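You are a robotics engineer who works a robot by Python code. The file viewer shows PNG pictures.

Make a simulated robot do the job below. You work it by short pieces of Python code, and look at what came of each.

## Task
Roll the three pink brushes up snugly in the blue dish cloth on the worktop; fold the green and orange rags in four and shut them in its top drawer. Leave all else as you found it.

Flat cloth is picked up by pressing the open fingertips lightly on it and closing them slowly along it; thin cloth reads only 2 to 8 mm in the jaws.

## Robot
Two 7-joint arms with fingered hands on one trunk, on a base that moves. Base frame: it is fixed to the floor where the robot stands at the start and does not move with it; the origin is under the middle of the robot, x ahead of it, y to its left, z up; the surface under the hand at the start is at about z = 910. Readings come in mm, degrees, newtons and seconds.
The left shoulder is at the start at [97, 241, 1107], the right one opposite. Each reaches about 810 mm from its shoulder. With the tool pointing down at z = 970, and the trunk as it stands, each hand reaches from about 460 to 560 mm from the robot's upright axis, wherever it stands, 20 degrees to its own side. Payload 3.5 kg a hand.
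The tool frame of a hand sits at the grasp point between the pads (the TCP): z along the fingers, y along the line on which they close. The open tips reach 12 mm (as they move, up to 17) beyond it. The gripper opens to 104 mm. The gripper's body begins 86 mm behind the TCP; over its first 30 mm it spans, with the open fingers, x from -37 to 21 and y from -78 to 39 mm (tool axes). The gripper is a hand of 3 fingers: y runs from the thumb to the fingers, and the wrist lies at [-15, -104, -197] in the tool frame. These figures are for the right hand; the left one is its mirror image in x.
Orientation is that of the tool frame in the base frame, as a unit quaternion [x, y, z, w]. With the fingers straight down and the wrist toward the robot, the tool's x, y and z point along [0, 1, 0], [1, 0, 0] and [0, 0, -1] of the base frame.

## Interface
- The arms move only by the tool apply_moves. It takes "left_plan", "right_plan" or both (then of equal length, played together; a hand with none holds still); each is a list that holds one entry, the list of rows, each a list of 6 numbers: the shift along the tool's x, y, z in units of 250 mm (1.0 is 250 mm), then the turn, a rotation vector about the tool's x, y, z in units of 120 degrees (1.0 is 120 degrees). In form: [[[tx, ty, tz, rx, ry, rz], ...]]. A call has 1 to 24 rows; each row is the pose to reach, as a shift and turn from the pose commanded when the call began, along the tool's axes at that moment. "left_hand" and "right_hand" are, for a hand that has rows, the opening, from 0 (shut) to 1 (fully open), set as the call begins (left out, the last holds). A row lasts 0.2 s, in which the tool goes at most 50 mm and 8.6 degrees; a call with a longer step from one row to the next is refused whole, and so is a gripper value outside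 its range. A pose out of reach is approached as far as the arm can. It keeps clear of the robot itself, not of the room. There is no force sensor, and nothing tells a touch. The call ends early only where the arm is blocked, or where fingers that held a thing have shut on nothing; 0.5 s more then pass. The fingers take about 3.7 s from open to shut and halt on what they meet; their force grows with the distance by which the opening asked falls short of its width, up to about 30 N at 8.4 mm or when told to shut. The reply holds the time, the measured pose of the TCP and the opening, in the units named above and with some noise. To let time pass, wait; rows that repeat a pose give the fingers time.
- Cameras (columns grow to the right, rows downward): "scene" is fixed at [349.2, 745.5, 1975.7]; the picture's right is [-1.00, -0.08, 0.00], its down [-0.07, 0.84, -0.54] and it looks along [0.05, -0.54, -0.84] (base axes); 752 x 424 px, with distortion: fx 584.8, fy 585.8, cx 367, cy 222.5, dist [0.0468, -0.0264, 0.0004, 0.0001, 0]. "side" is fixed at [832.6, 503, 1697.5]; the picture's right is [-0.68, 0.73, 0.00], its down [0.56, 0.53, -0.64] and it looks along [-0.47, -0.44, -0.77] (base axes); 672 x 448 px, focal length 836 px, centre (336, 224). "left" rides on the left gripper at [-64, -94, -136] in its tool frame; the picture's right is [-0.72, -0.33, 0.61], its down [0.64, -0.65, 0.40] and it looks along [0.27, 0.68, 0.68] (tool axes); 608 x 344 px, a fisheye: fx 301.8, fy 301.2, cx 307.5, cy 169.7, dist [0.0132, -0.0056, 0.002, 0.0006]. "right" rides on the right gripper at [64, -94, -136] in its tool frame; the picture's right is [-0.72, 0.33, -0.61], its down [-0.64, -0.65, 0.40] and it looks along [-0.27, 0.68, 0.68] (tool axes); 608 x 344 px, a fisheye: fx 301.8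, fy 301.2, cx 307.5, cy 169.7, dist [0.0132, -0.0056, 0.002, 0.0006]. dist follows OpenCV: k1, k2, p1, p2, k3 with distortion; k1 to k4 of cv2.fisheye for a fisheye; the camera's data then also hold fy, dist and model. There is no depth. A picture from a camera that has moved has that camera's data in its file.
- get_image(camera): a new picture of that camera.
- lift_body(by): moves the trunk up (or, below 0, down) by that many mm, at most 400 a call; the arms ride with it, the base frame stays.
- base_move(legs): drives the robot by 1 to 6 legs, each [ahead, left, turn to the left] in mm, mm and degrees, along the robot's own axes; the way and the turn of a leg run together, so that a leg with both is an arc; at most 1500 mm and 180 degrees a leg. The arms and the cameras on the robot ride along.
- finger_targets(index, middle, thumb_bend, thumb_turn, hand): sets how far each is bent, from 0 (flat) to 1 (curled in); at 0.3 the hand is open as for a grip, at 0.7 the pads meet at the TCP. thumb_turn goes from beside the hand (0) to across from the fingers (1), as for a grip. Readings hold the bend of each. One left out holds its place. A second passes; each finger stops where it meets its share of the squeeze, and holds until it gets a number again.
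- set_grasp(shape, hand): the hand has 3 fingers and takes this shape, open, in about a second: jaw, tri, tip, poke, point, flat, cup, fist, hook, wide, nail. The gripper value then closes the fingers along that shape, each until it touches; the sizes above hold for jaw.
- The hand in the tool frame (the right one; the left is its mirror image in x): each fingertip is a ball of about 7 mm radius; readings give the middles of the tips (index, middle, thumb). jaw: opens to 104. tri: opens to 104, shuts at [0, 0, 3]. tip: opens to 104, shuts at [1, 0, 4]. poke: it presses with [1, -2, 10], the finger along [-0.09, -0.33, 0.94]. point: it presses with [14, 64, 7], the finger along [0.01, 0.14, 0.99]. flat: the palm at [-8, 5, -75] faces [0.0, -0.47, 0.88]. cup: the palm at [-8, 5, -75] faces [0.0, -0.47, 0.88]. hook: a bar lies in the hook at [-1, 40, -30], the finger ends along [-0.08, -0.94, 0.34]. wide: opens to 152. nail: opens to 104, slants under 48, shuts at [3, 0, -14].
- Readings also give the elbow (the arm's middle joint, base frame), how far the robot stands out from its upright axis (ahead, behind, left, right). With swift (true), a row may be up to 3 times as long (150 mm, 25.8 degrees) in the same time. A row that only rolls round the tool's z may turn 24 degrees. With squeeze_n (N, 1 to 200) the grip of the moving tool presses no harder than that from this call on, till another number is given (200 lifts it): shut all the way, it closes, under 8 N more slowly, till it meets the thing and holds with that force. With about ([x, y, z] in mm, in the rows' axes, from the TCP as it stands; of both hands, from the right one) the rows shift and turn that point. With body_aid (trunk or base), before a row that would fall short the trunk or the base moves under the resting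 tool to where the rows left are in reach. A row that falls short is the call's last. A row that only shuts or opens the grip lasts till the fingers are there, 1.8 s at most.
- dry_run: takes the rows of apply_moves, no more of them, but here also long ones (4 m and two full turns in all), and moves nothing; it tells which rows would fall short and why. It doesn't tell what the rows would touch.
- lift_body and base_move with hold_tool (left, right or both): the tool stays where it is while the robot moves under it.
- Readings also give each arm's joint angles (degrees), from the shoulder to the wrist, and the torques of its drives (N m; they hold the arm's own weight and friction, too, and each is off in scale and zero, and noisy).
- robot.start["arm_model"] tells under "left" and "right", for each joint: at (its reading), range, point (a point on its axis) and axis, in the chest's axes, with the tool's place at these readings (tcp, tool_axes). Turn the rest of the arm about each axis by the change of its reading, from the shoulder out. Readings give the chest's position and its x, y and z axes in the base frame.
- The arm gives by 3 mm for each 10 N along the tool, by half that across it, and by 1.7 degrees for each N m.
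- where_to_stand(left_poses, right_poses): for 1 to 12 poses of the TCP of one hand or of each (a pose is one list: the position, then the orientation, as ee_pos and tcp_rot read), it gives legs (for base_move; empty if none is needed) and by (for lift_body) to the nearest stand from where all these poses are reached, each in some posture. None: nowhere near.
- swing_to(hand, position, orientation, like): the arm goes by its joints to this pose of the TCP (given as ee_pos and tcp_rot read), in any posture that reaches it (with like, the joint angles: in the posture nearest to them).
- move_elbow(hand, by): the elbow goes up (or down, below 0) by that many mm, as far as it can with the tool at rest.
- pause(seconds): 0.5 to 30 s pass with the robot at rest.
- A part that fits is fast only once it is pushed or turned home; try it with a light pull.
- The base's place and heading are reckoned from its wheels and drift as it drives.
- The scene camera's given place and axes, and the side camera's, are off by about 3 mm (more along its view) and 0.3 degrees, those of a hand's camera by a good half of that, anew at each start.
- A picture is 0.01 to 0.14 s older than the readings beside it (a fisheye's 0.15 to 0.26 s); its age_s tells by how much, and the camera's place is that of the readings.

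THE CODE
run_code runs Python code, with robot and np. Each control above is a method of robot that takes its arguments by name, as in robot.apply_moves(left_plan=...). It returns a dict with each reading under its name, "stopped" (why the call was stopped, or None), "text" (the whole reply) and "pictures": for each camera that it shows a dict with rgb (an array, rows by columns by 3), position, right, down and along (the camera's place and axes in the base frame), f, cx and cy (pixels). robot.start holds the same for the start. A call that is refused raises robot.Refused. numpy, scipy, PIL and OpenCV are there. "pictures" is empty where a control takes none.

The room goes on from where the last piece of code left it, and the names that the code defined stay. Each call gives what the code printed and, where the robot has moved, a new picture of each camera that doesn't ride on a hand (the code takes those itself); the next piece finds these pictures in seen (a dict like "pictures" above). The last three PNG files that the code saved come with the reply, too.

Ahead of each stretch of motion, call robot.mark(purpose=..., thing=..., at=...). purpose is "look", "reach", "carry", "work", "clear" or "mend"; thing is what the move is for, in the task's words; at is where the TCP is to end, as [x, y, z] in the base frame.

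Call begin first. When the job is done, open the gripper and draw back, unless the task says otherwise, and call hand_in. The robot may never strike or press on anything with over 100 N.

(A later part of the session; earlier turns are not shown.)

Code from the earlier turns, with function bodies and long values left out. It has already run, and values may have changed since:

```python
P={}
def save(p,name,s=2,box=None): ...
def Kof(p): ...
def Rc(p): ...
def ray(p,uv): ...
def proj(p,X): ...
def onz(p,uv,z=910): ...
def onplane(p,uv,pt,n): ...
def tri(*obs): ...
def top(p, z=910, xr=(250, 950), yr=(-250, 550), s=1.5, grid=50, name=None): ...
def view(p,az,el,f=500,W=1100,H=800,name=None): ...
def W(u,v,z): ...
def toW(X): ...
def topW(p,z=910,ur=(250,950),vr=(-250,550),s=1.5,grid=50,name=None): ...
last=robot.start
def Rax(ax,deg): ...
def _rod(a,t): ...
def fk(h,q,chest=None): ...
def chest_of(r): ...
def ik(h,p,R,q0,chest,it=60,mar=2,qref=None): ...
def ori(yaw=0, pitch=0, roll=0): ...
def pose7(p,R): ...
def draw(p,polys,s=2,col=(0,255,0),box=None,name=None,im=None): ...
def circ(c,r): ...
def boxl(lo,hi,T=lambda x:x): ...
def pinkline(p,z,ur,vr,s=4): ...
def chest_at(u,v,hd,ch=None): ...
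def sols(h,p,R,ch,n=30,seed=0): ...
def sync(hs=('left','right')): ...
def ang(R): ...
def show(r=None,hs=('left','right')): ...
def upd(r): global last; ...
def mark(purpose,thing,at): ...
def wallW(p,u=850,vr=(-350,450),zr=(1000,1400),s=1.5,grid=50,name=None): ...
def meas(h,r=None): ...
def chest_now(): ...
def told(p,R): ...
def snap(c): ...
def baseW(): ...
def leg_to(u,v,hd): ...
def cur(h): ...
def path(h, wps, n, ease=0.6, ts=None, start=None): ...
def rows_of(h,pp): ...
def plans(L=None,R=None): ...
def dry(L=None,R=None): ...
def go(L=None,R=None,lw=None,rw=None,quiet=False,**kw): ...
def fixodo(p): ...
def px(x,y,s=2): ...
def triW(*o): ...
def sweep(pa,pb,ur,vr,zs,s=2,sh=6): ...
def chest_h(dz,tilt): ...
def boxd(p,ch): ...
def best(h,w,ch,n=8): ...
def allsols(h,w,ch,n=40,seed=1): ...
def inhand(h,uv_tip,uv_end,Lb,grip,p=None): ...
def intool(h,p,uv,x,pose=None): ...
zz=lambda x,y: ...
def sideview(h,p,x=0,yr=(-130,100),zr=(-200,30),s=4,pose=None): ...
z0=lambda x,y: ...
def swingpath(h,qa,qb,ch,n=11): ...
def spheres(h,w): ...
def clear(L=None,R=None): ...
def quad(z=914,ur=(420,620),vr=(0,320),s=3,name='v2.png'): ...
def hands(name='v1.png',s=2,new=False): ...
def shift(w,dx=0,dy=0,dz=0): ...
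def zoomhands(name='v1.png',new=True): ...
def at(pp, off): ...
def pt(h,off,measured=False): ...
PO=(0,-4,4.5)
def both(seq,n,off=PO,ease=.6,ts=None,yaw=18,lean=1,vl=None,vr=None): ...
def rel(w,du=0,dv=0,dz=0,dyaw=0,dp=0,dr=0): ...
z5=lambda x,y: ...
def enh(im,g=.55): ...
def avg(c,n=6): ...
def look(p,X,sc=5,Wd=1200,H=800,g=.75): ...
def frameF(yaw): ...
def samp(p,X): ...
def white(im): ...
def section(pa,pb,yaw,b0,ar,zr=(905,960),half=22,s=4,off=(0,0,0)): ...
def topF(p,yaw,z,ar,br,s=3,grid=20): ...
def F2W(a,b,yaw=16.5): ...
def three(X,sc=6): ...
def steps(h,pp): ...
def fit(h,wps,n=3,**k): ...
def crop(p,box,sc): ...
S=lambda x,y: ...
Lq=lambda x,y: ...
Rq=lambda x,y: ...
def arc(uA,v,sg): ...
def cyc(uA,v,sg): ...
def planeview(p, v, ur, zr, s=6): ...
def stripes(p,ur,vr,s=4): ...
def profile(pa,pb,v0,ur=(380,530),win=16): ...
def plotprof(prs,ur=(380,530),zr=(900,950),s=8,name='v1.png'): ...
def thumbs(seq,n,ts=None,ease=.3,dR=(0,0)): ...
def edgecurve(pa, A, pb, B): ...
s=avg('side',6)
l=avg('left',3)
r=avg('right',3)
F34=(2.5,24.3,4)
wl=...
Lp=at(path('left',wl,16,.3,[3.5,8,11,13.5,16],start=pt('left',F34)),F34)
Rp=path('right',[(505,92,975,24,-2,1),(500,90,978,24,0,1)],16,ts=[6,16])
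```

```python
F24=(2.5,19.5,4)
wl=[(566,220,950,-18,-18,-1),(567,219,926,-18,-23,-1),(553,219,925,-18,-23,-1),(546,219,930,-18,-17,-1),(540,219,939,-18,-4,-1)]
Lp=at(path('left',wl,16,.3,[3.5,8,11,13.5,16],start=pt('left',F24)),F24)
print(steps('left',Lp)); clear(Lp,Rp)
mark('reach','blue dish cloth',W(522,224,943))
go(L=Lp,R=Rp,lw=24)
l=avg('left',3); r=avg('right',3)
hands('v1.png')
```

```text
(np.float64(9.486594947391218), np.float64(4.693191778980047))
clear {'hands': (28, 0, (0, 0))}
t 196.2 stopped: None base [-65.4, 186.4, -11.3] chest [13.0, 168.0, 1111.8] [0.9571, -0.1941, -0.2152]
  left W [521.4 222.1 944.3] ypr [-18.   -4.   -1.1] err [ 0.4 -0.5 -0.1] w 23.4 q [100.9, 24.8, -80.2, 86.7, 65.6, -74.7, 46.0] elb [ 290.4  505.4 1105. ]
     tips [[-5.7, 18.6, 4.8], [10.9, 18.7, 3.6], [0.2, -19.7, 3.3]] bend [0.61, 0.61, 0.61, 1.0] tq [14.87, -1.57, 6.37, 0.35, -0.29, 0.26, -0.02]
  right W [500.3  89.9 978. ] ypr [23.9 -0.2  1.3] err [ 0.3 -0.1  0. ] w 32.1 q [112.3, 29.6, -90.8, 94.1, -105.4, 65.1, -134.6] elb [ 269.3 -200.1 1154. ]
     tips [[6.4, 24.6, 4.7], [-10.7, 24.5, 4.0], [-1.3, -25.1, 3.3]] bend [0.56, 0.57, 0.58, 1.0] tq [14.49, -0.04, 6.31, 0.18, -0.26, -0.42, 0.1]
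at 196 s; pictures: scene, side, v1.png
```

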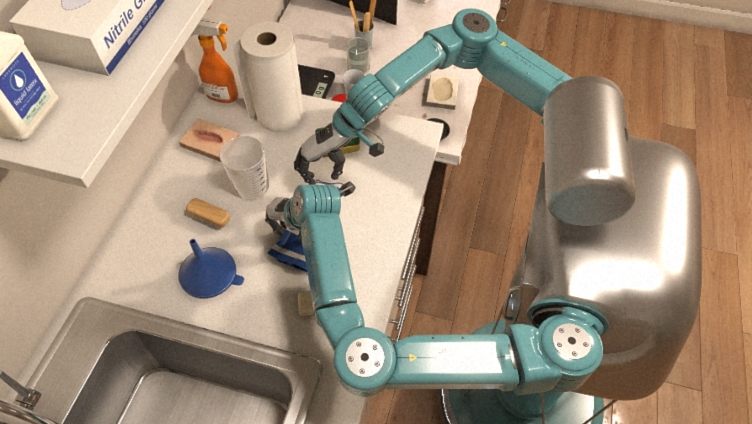

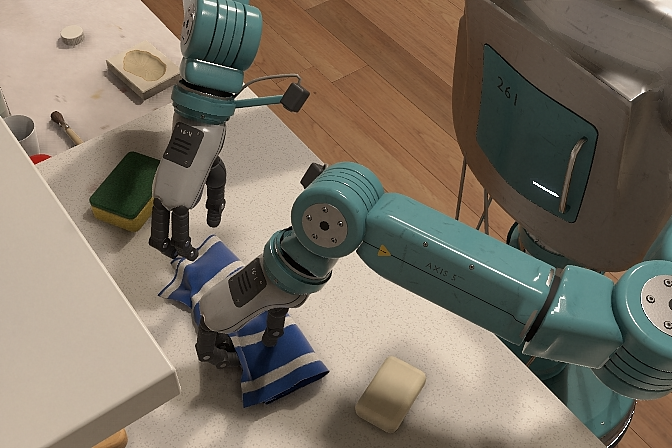

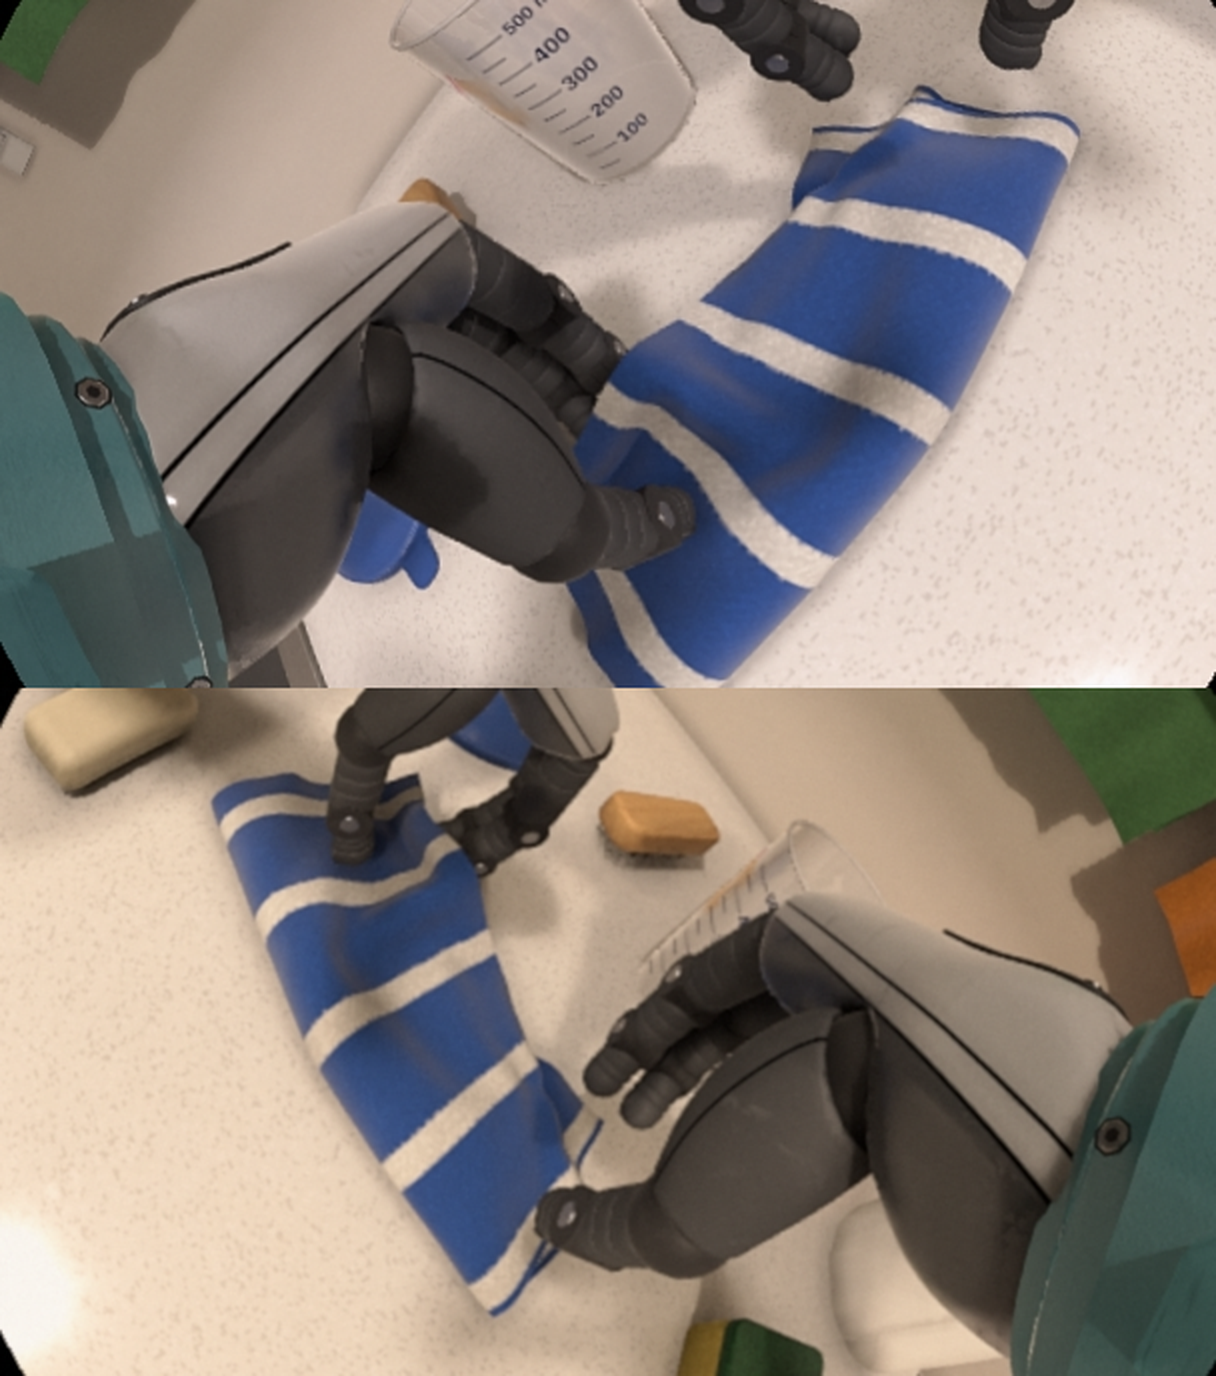

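```python
import inspect
show()
hands('h.png')
quad(925,(420,620),(20,320))
```

```text
t 196.2 stopped: None base [-65.4, 186.4, -11.3] chest [13.0, 168.0, 1111.8] [0.9571, -0.1941, -0.2152]
  left W [521.4 222.1 944.3] ypr [-18.   -4.   -1.1] err [ 0.4 -0.5 -0.1] w 23.4 q [100.9, 24.8, -80.2, 86.7, 65.6, -74.7, 46.0] elb [ 290.4  505.4 1105. ]
     tips [[-5.7, 18.6, 4.8], [10.9, 18.7, 3.6], [0.2, -19.7, 3.3]] bend [0.61, 0.61, 0.61, 1.0] tq [14.87, -1.57, 6.37, 0.35, -0.29, 0.26, -0.02]
  right W [500.3  89.9 978. ] ypr [23.9 -0.2  1.3] err [ 0.3 -0.1  0. ] w 32.1 q [112.3, 29.6, -90.8, 94.1, -105.4, 65.1, -134.6] elb [ 269.3 -200.1 1154. ]
     tips [[6.4, 24.6, 4.7], [-10.7, 24.5, 4.0], [-1.3, -25.1, 3.3]] bend [0.56, 0.57, 0.58, 1.0] tq [14.49, -0.04, 6.31, 0.18, -0.26, -0.42, 0.1]
at 196 s; pictures: h.png, v2.png
```

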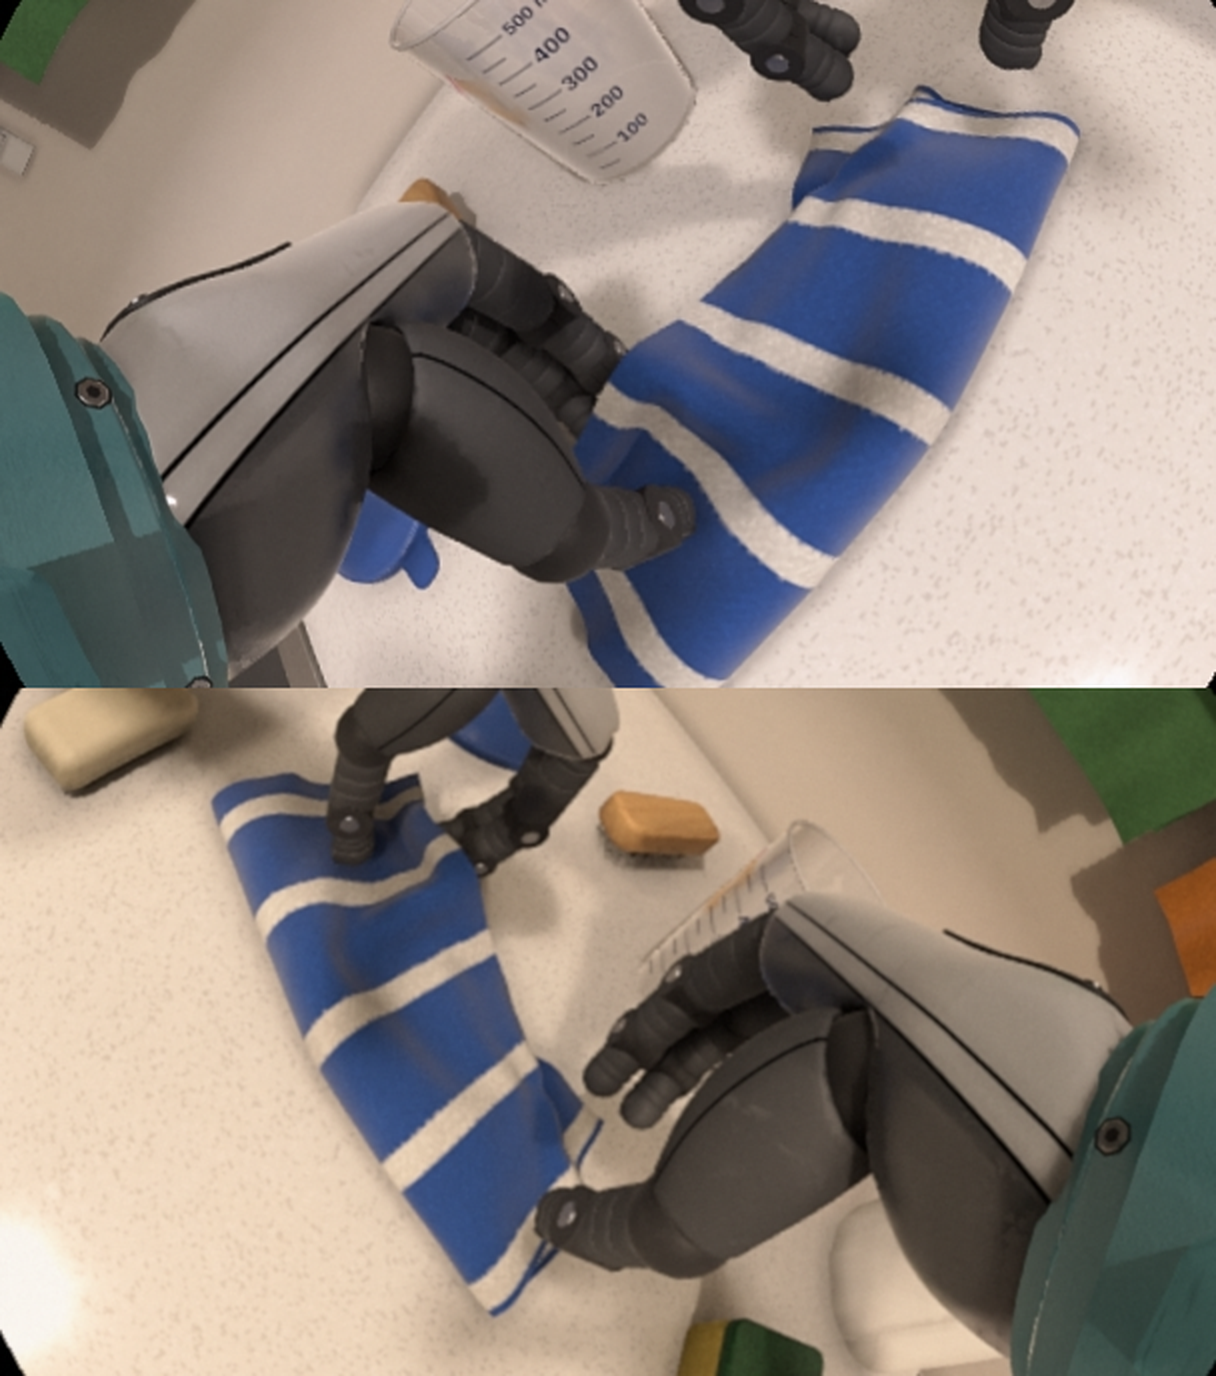

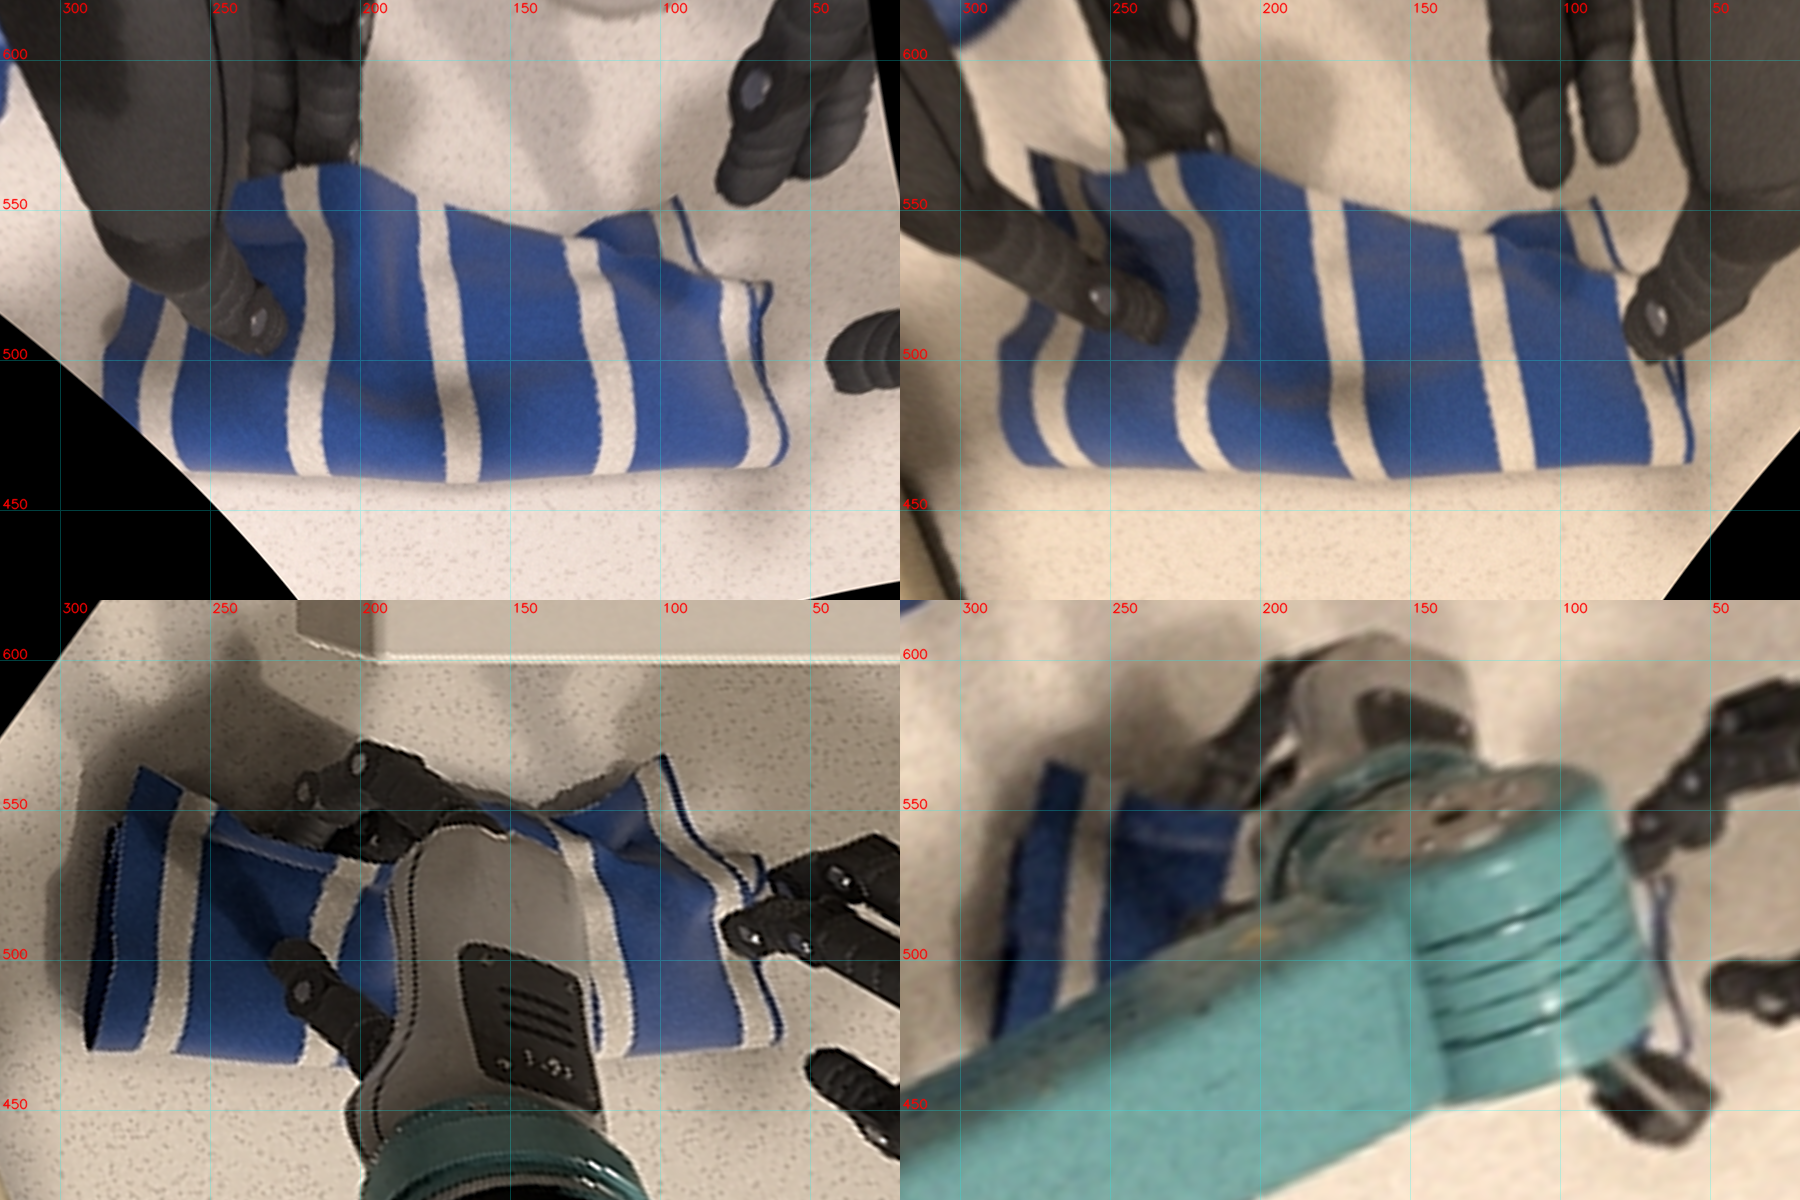

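```python
import dis
for n in ['TH','FL','FR','F24','F34','PO','PO2']:
    print(n, globals()[n])
print(cur('left'), cur('right'))
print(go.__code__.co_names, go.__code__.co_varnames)
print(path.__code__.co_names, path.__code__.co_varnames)
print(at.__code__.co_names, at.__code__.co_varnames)
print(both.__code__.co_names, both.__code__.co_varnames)
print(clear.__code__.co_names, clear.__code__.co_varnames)
print(path('left',[(530,222,950,-18,0,0)],3))
print(at((520,220,940,0,0,0),PO), pt('left',PO))
print(clear([cur('left')],[cur('right')]))
print(last.keys())
crop(P['right'],(130,0,330,130),6).save('a.png')
crop(P['side'],(150,150,500,400),4).save('b.png')
```

```text
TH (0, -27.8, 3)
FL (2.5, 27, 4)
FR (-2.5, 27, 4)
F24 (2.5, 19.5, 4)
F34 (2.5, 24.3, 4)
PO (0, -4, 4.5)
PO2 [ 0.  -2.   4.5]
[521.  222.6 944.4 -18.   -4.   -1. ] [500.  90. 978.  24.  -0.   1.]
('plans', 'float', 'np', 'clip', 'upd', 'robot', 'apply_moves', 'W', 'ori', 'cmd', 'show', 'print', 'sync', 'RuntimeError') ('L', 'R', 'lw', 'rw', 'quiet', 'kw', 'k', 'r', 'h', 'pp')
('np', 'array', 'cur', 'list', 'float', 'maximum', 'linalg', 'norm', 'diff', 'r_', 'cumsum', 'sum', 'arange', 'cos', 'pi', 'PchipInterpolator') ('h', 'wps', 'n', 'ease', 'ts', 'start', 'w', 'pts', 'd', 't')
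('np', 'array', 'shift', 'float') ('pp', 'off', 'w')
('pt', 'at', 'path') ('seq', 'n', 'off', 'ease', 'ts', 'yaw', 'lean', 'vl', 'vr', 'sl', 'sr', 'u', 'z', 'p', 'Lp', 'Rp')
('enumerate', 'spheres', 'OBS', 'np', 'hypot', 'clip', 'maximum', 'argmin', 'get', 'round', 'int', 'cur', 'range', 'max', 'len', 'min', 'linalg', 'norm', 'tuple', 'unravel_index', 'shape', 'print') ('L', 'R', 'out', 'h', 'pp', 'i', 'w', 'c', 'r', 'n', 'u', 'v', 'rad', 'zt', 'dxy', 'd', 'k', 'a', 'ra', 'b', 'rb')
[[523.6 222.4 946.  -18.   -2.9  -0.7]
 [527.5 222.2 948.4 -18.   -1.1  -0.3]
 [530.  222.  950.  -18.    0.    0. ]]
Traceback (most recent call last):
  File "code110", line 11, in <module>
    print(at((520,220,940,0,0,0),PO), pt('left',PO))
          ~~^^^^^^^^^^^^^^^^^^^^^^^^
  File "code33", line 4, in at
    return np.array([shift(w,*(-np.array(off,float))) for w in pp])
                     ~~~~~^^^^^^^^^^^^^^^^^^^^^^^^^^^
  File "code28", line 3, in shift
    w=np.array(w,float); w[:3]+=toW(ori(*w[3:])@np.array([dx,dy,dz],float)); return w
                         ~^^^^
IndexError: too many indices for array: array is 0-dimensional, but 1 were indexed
at 196 s; pictures: none, as the robot has not moved
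```

```python
print(at([(520,220,940,0,0,0)],PO), pt('left',PO))
print(clear([cur('left')],[cur('right')]))
print(last.keys())
crop(P['right'],(100,0,330,130),6).save('a.png')
crop(P['side'],(150,150,550,448),3).save('b.png')
```

```text
[[524.  220.  944.5   0.    0.    0. ]] [516.9 223.9 940.2 -18.   -4.   -1. ]
clear {'hands': (52, 0, (0, 0))}
{'hands': (52, 0, (0, 0))}
dict_keys(['stopped', 'text', 'time', 'left_ee_pos', 'left_tcp_rot', 'left_width', 'left_shape', 'left_bend', 'left_fingertips', 'left_joint angles', 'left_joint torques', 'left_elbow', 'right_ee_pos', 'right_tcp_rot', 'right_width', 'right_shape', 'right_bend', 'right_fingertips', 'right_joint angles', 'right_joint torques', 'right_elbow', "left joints allow a turn about the tool's z of", "right joints allow a turn about the tool's z of", 'trunk travel left (down, up)', 'robot x, y, heading', 'stands out', 'chest position', 'chest axes', 'pictures'])
at 196 s; pictures: a.png, b.png
```

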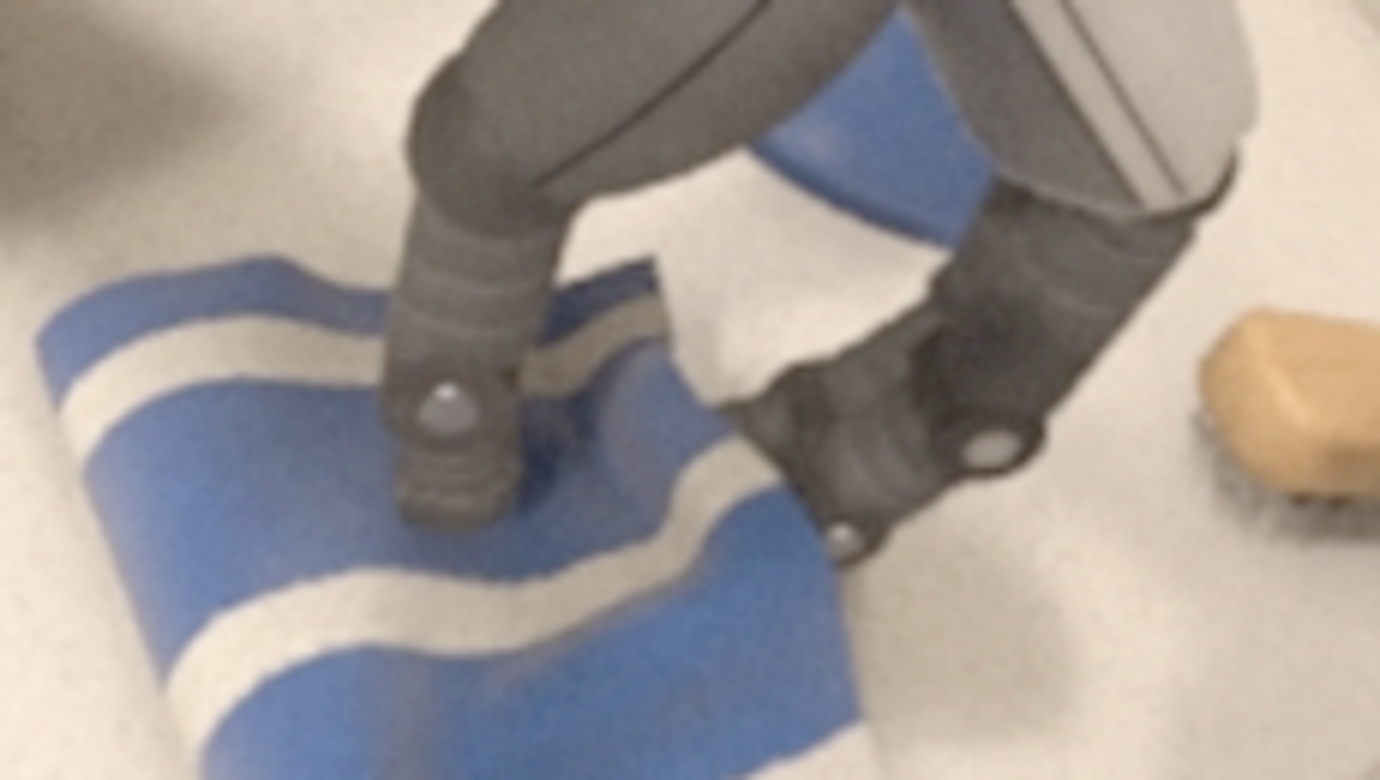

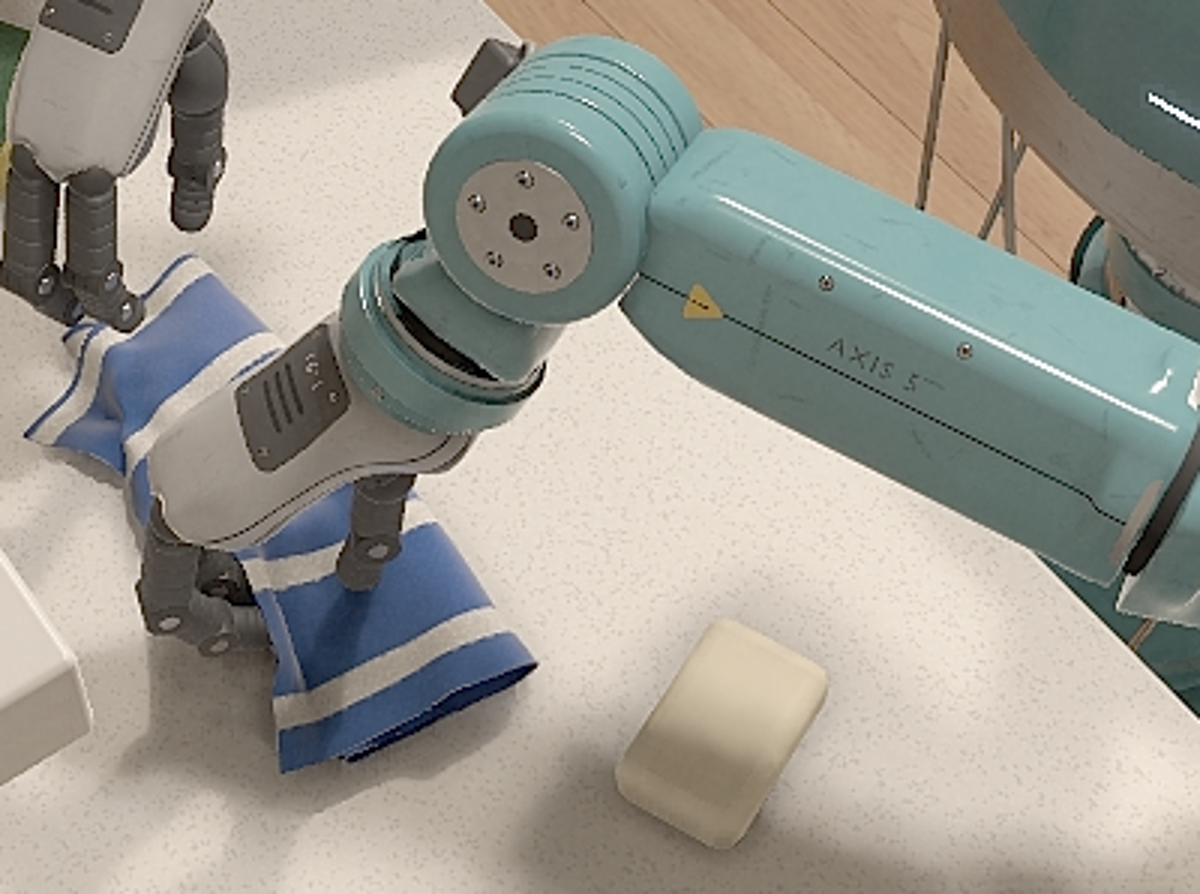

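```python
c0=cur('left')
mark('reach','blue dish cloth',W(*c0[:3]))
Lp=np.array([rel(shift(c0,0,-s_,0),dz=dz_) for s_,dz_ in [(1,0.3),(2,0.8),(3,1.4),(4,2),(4.5,2.5),(4.5,2.5)]])
go(L=Lp,lw=0,squeeze_n=14)
hands('h.png',new=True)
crop(snap('side'),(150,150,550,448),3).save('b.png')
```

```text
t 197.9 stopped: None base [-65.4, 186.4, -11.3] chest [13.0, 168.1, 1111.8] [0.9571, -0.1941, -0.2151]
  left W [516.9 224.4 947. ] ypr [-18.   -4.1  -1. ] err [ 0.2  0.4 -0.2] w 0.0 q [101.1, 25.5, -80.0, 88.0, 65.8, -75.4, 46.4] elb [ 288.7  509.1 1106. ]
     tips [[-5.7, 3.7, 4.9], [10.6, 0.8, 3.8], [-0.7, -7.9, 3.8]] bend [0.69, 0.71, 0.7, 1.0] tq [14.63, -1.41, 6.1, 0.57, -0.35, 0.36, 0.01]
at 198 s; pictures: scene, side, h.png, b.png
```

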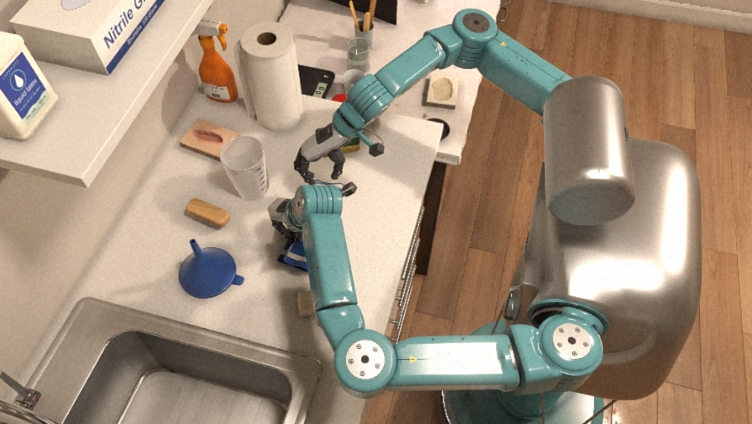

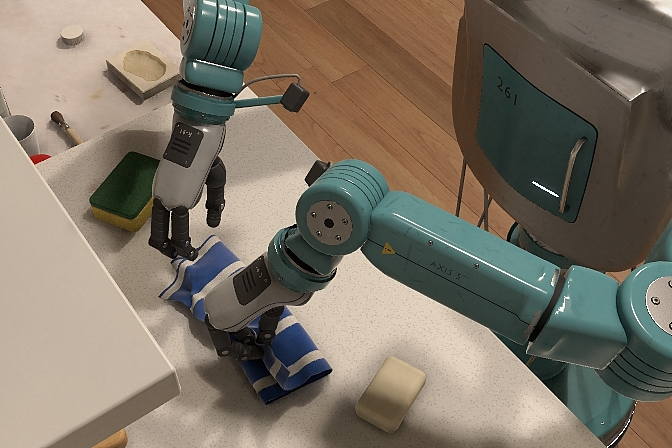

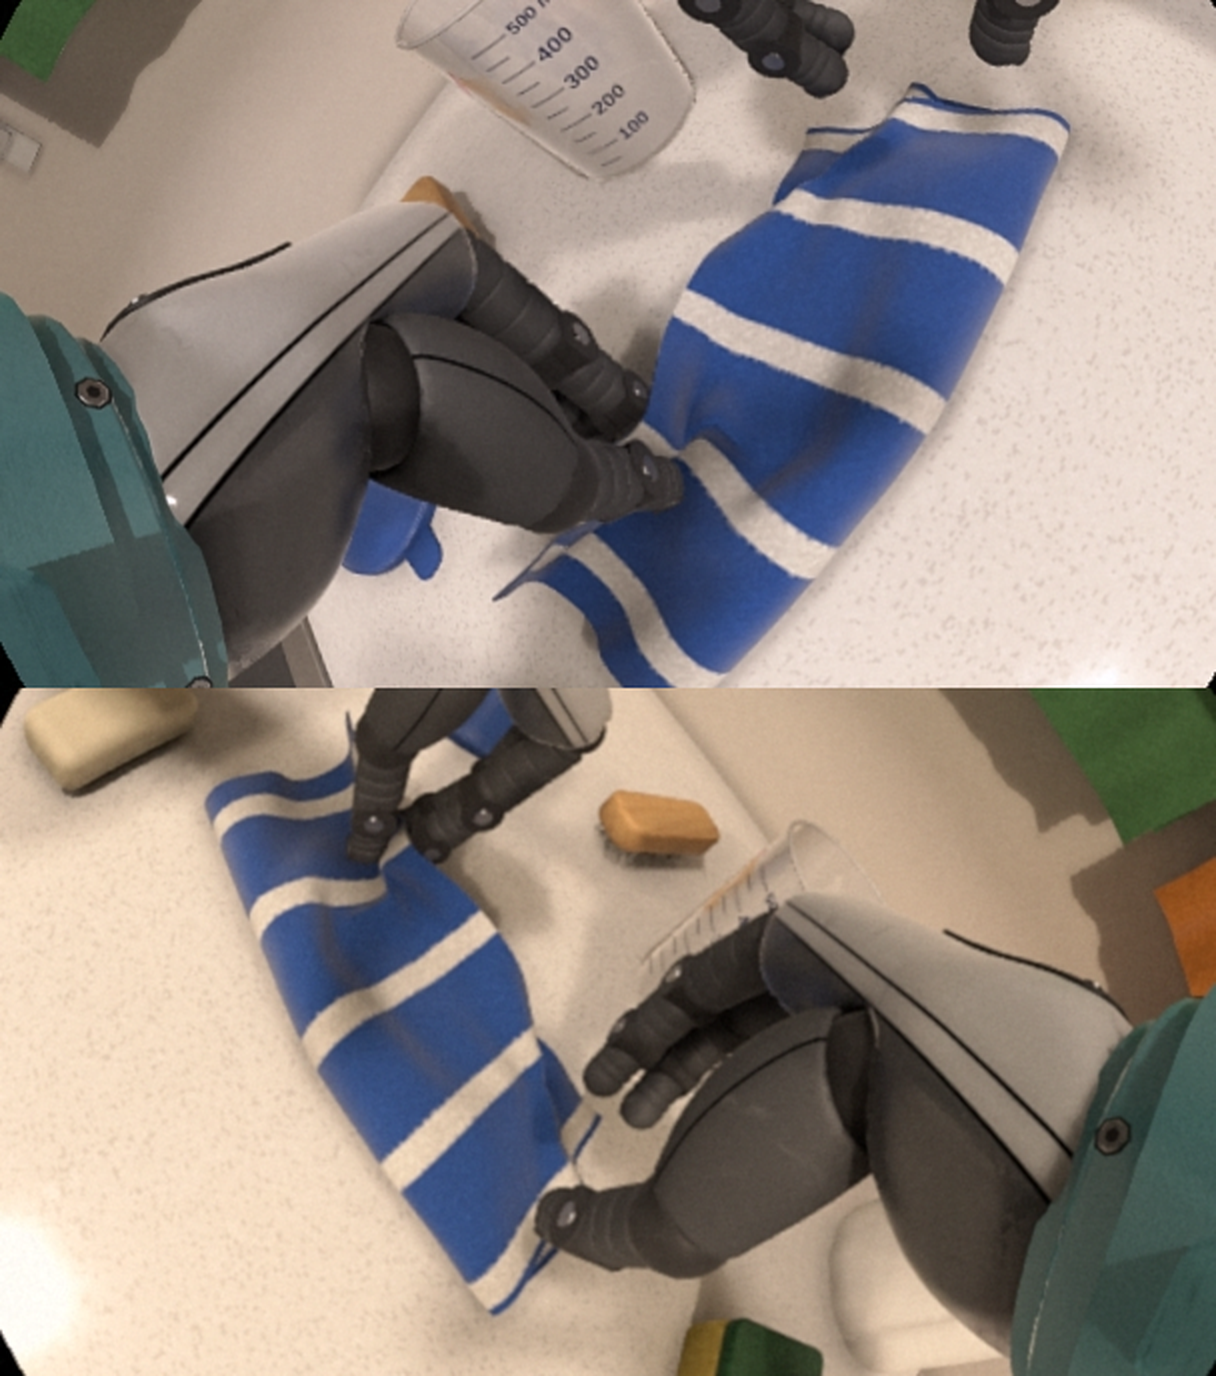

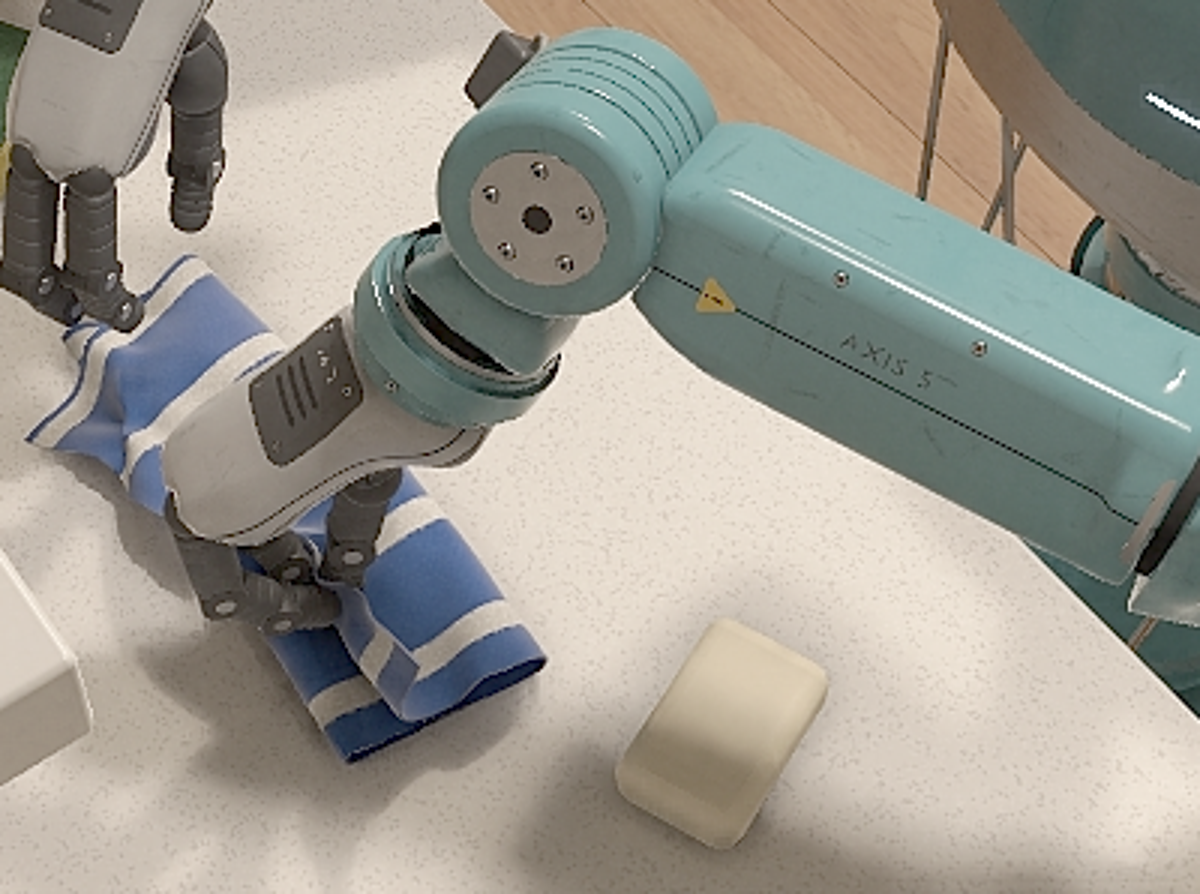

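```python
p0=pt('left',PO); print(p0)
Lp=at(path('left',[(508,227,962,-18,-2,0),(498,228,978,-18,0,0)],6,start=p0),PO)
mark('work','blue dish cloth',W(*Lp[-1][:3]))
clear(Lp,[cur('right')]*len(Lp))
go(L=Lp)
hands('h.png',new=True)
crop(snap('side'),(130,150,530,448),3).save('b.png')
```

```text
[512.6 225.3 943.  -18.   -4.   -1. ]
clear {'hands': (47, 4, (0, 0))}
t 199.8 stopped: None base [-65.4, 186.4, -11.3] chest [12.8, 168.2, 1112.5] [0.9572, -0.1941, -0.2145]
  left W [502.  227.  982.6] ypr [-17.8  -0.1   0.2] err [0.2 0.2 0.1] w 0.0 q [104.7, 28.3, -79.6, 95.6, 64.8, -77.5, 50.8] elb [ 283.1  522.3 1125. ]
     tips [[-2.0, 3.8, 4.3], [10.6, 0.8, 3.8], [0.7, -7.7, 4.0]] bend [0.68, 0.71, 0.7, 1.0] tq [14.22, -2.03, 6.33, 0.05, -0.36, 0.26, -0.01]
at 200 s; pictures: scene, side, h.png, b.png
```

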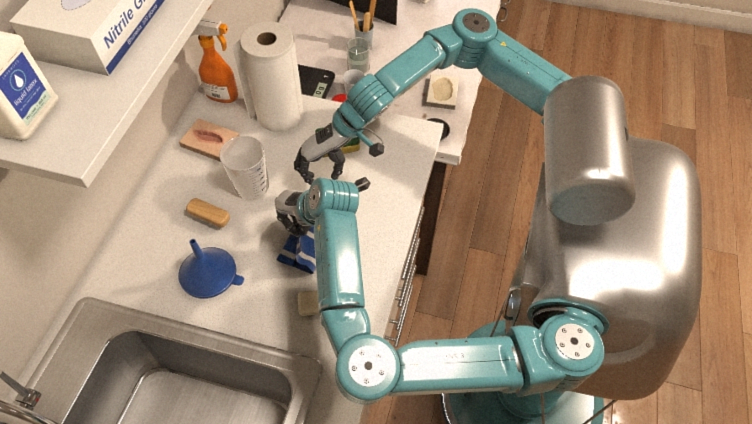

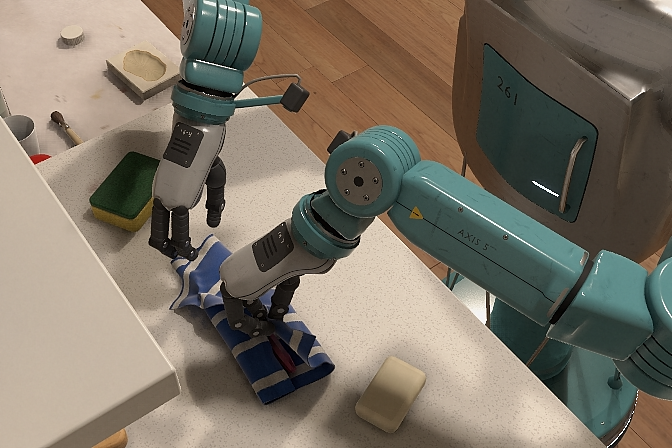

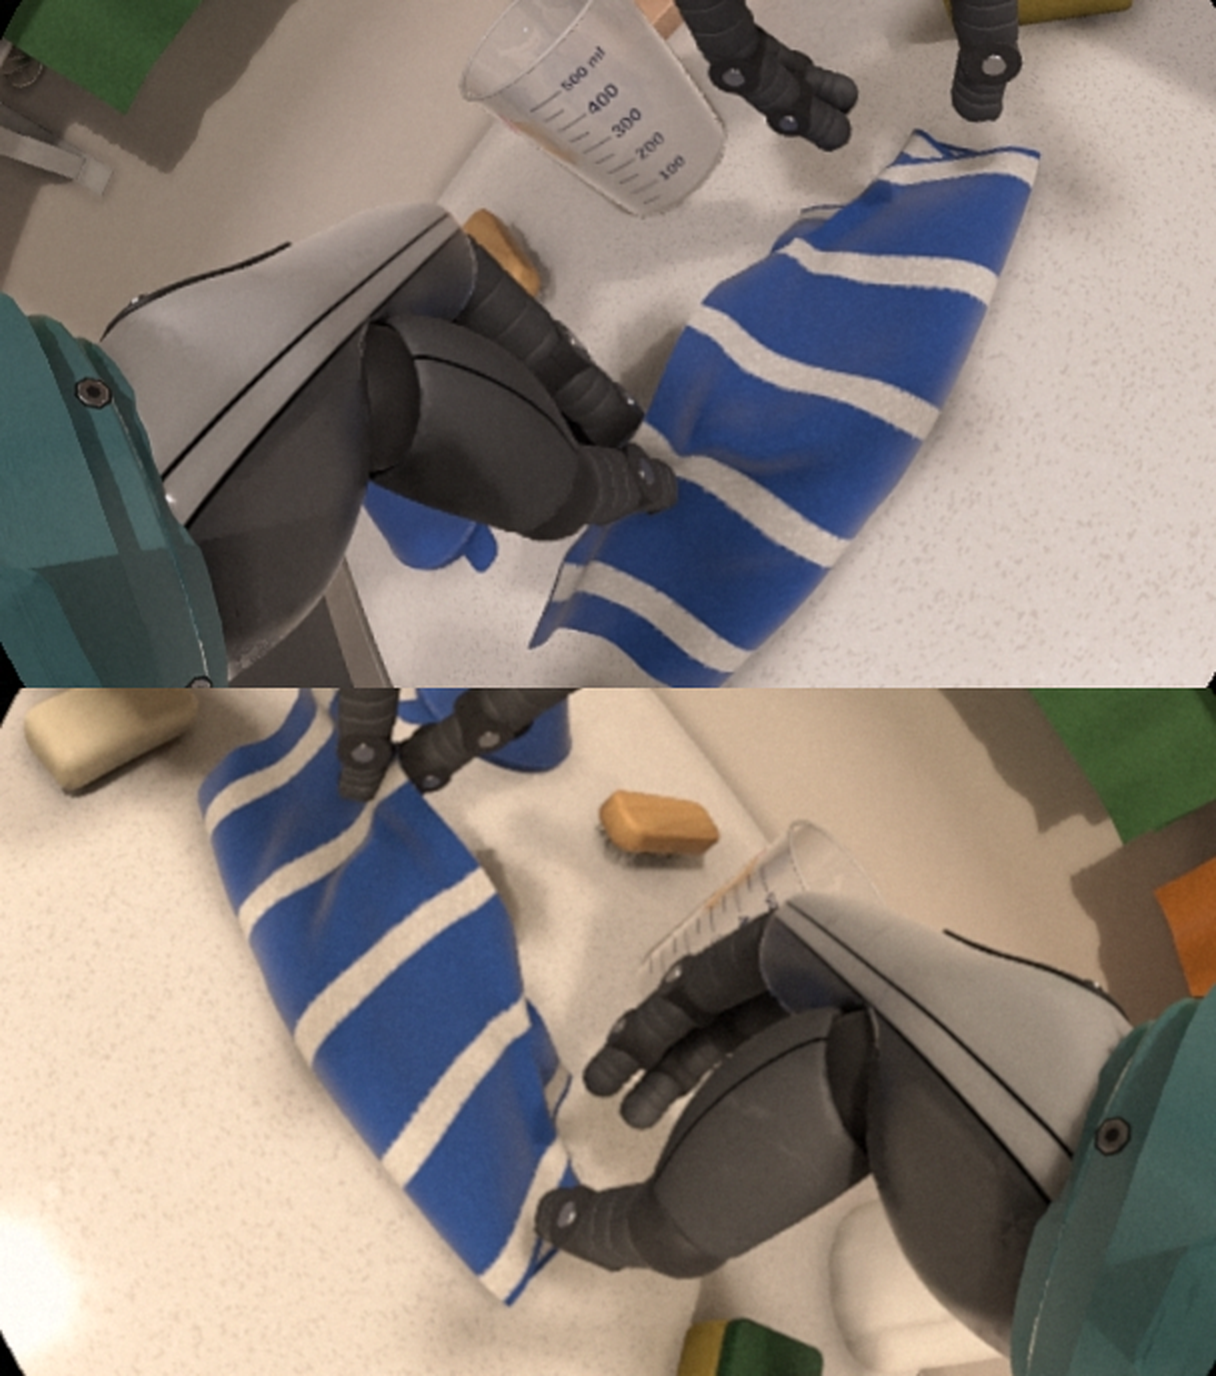

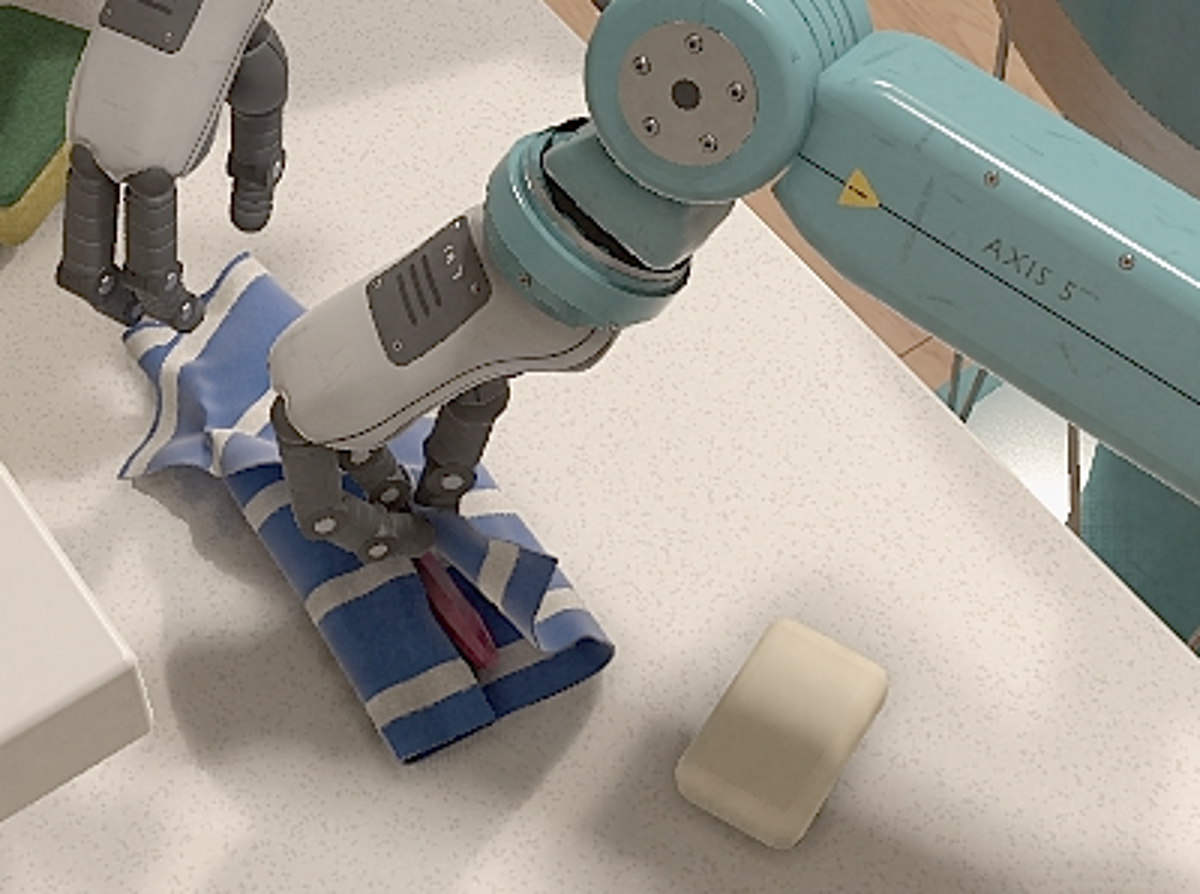

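```python
sd=avg('side',4); l=P['left']; r=P['right']
print('corner', triW((sd,(170,309.3)),(l,px(801,209)),(r,px(570,1075-688))))
print('stripe2 end', triW((l,px(787,247)),(r,px(528,1015-688))))
print('stripe3 end', triW((l,px(695,312)),(r,px(486,882-688))))
crop(sd,(150,220,270,340),9).save('a.png')
crop(l,(340,40,540,170),6).save('b.png')
crop(r,(200,120,340,320),6).save('c.png')
```

```text
corner (array([564. , 112.2, 911.5]), [2.2, 2.2, 0.4])
stripe2 end (array([534.9, 139.1, 942.7]), [0.8, 0.8])
stripe3 end (array([525.1, 181.8, 973.3]), [0.0, 0.0])
at 200 s; pictures: a.png, b.png, c.png
```

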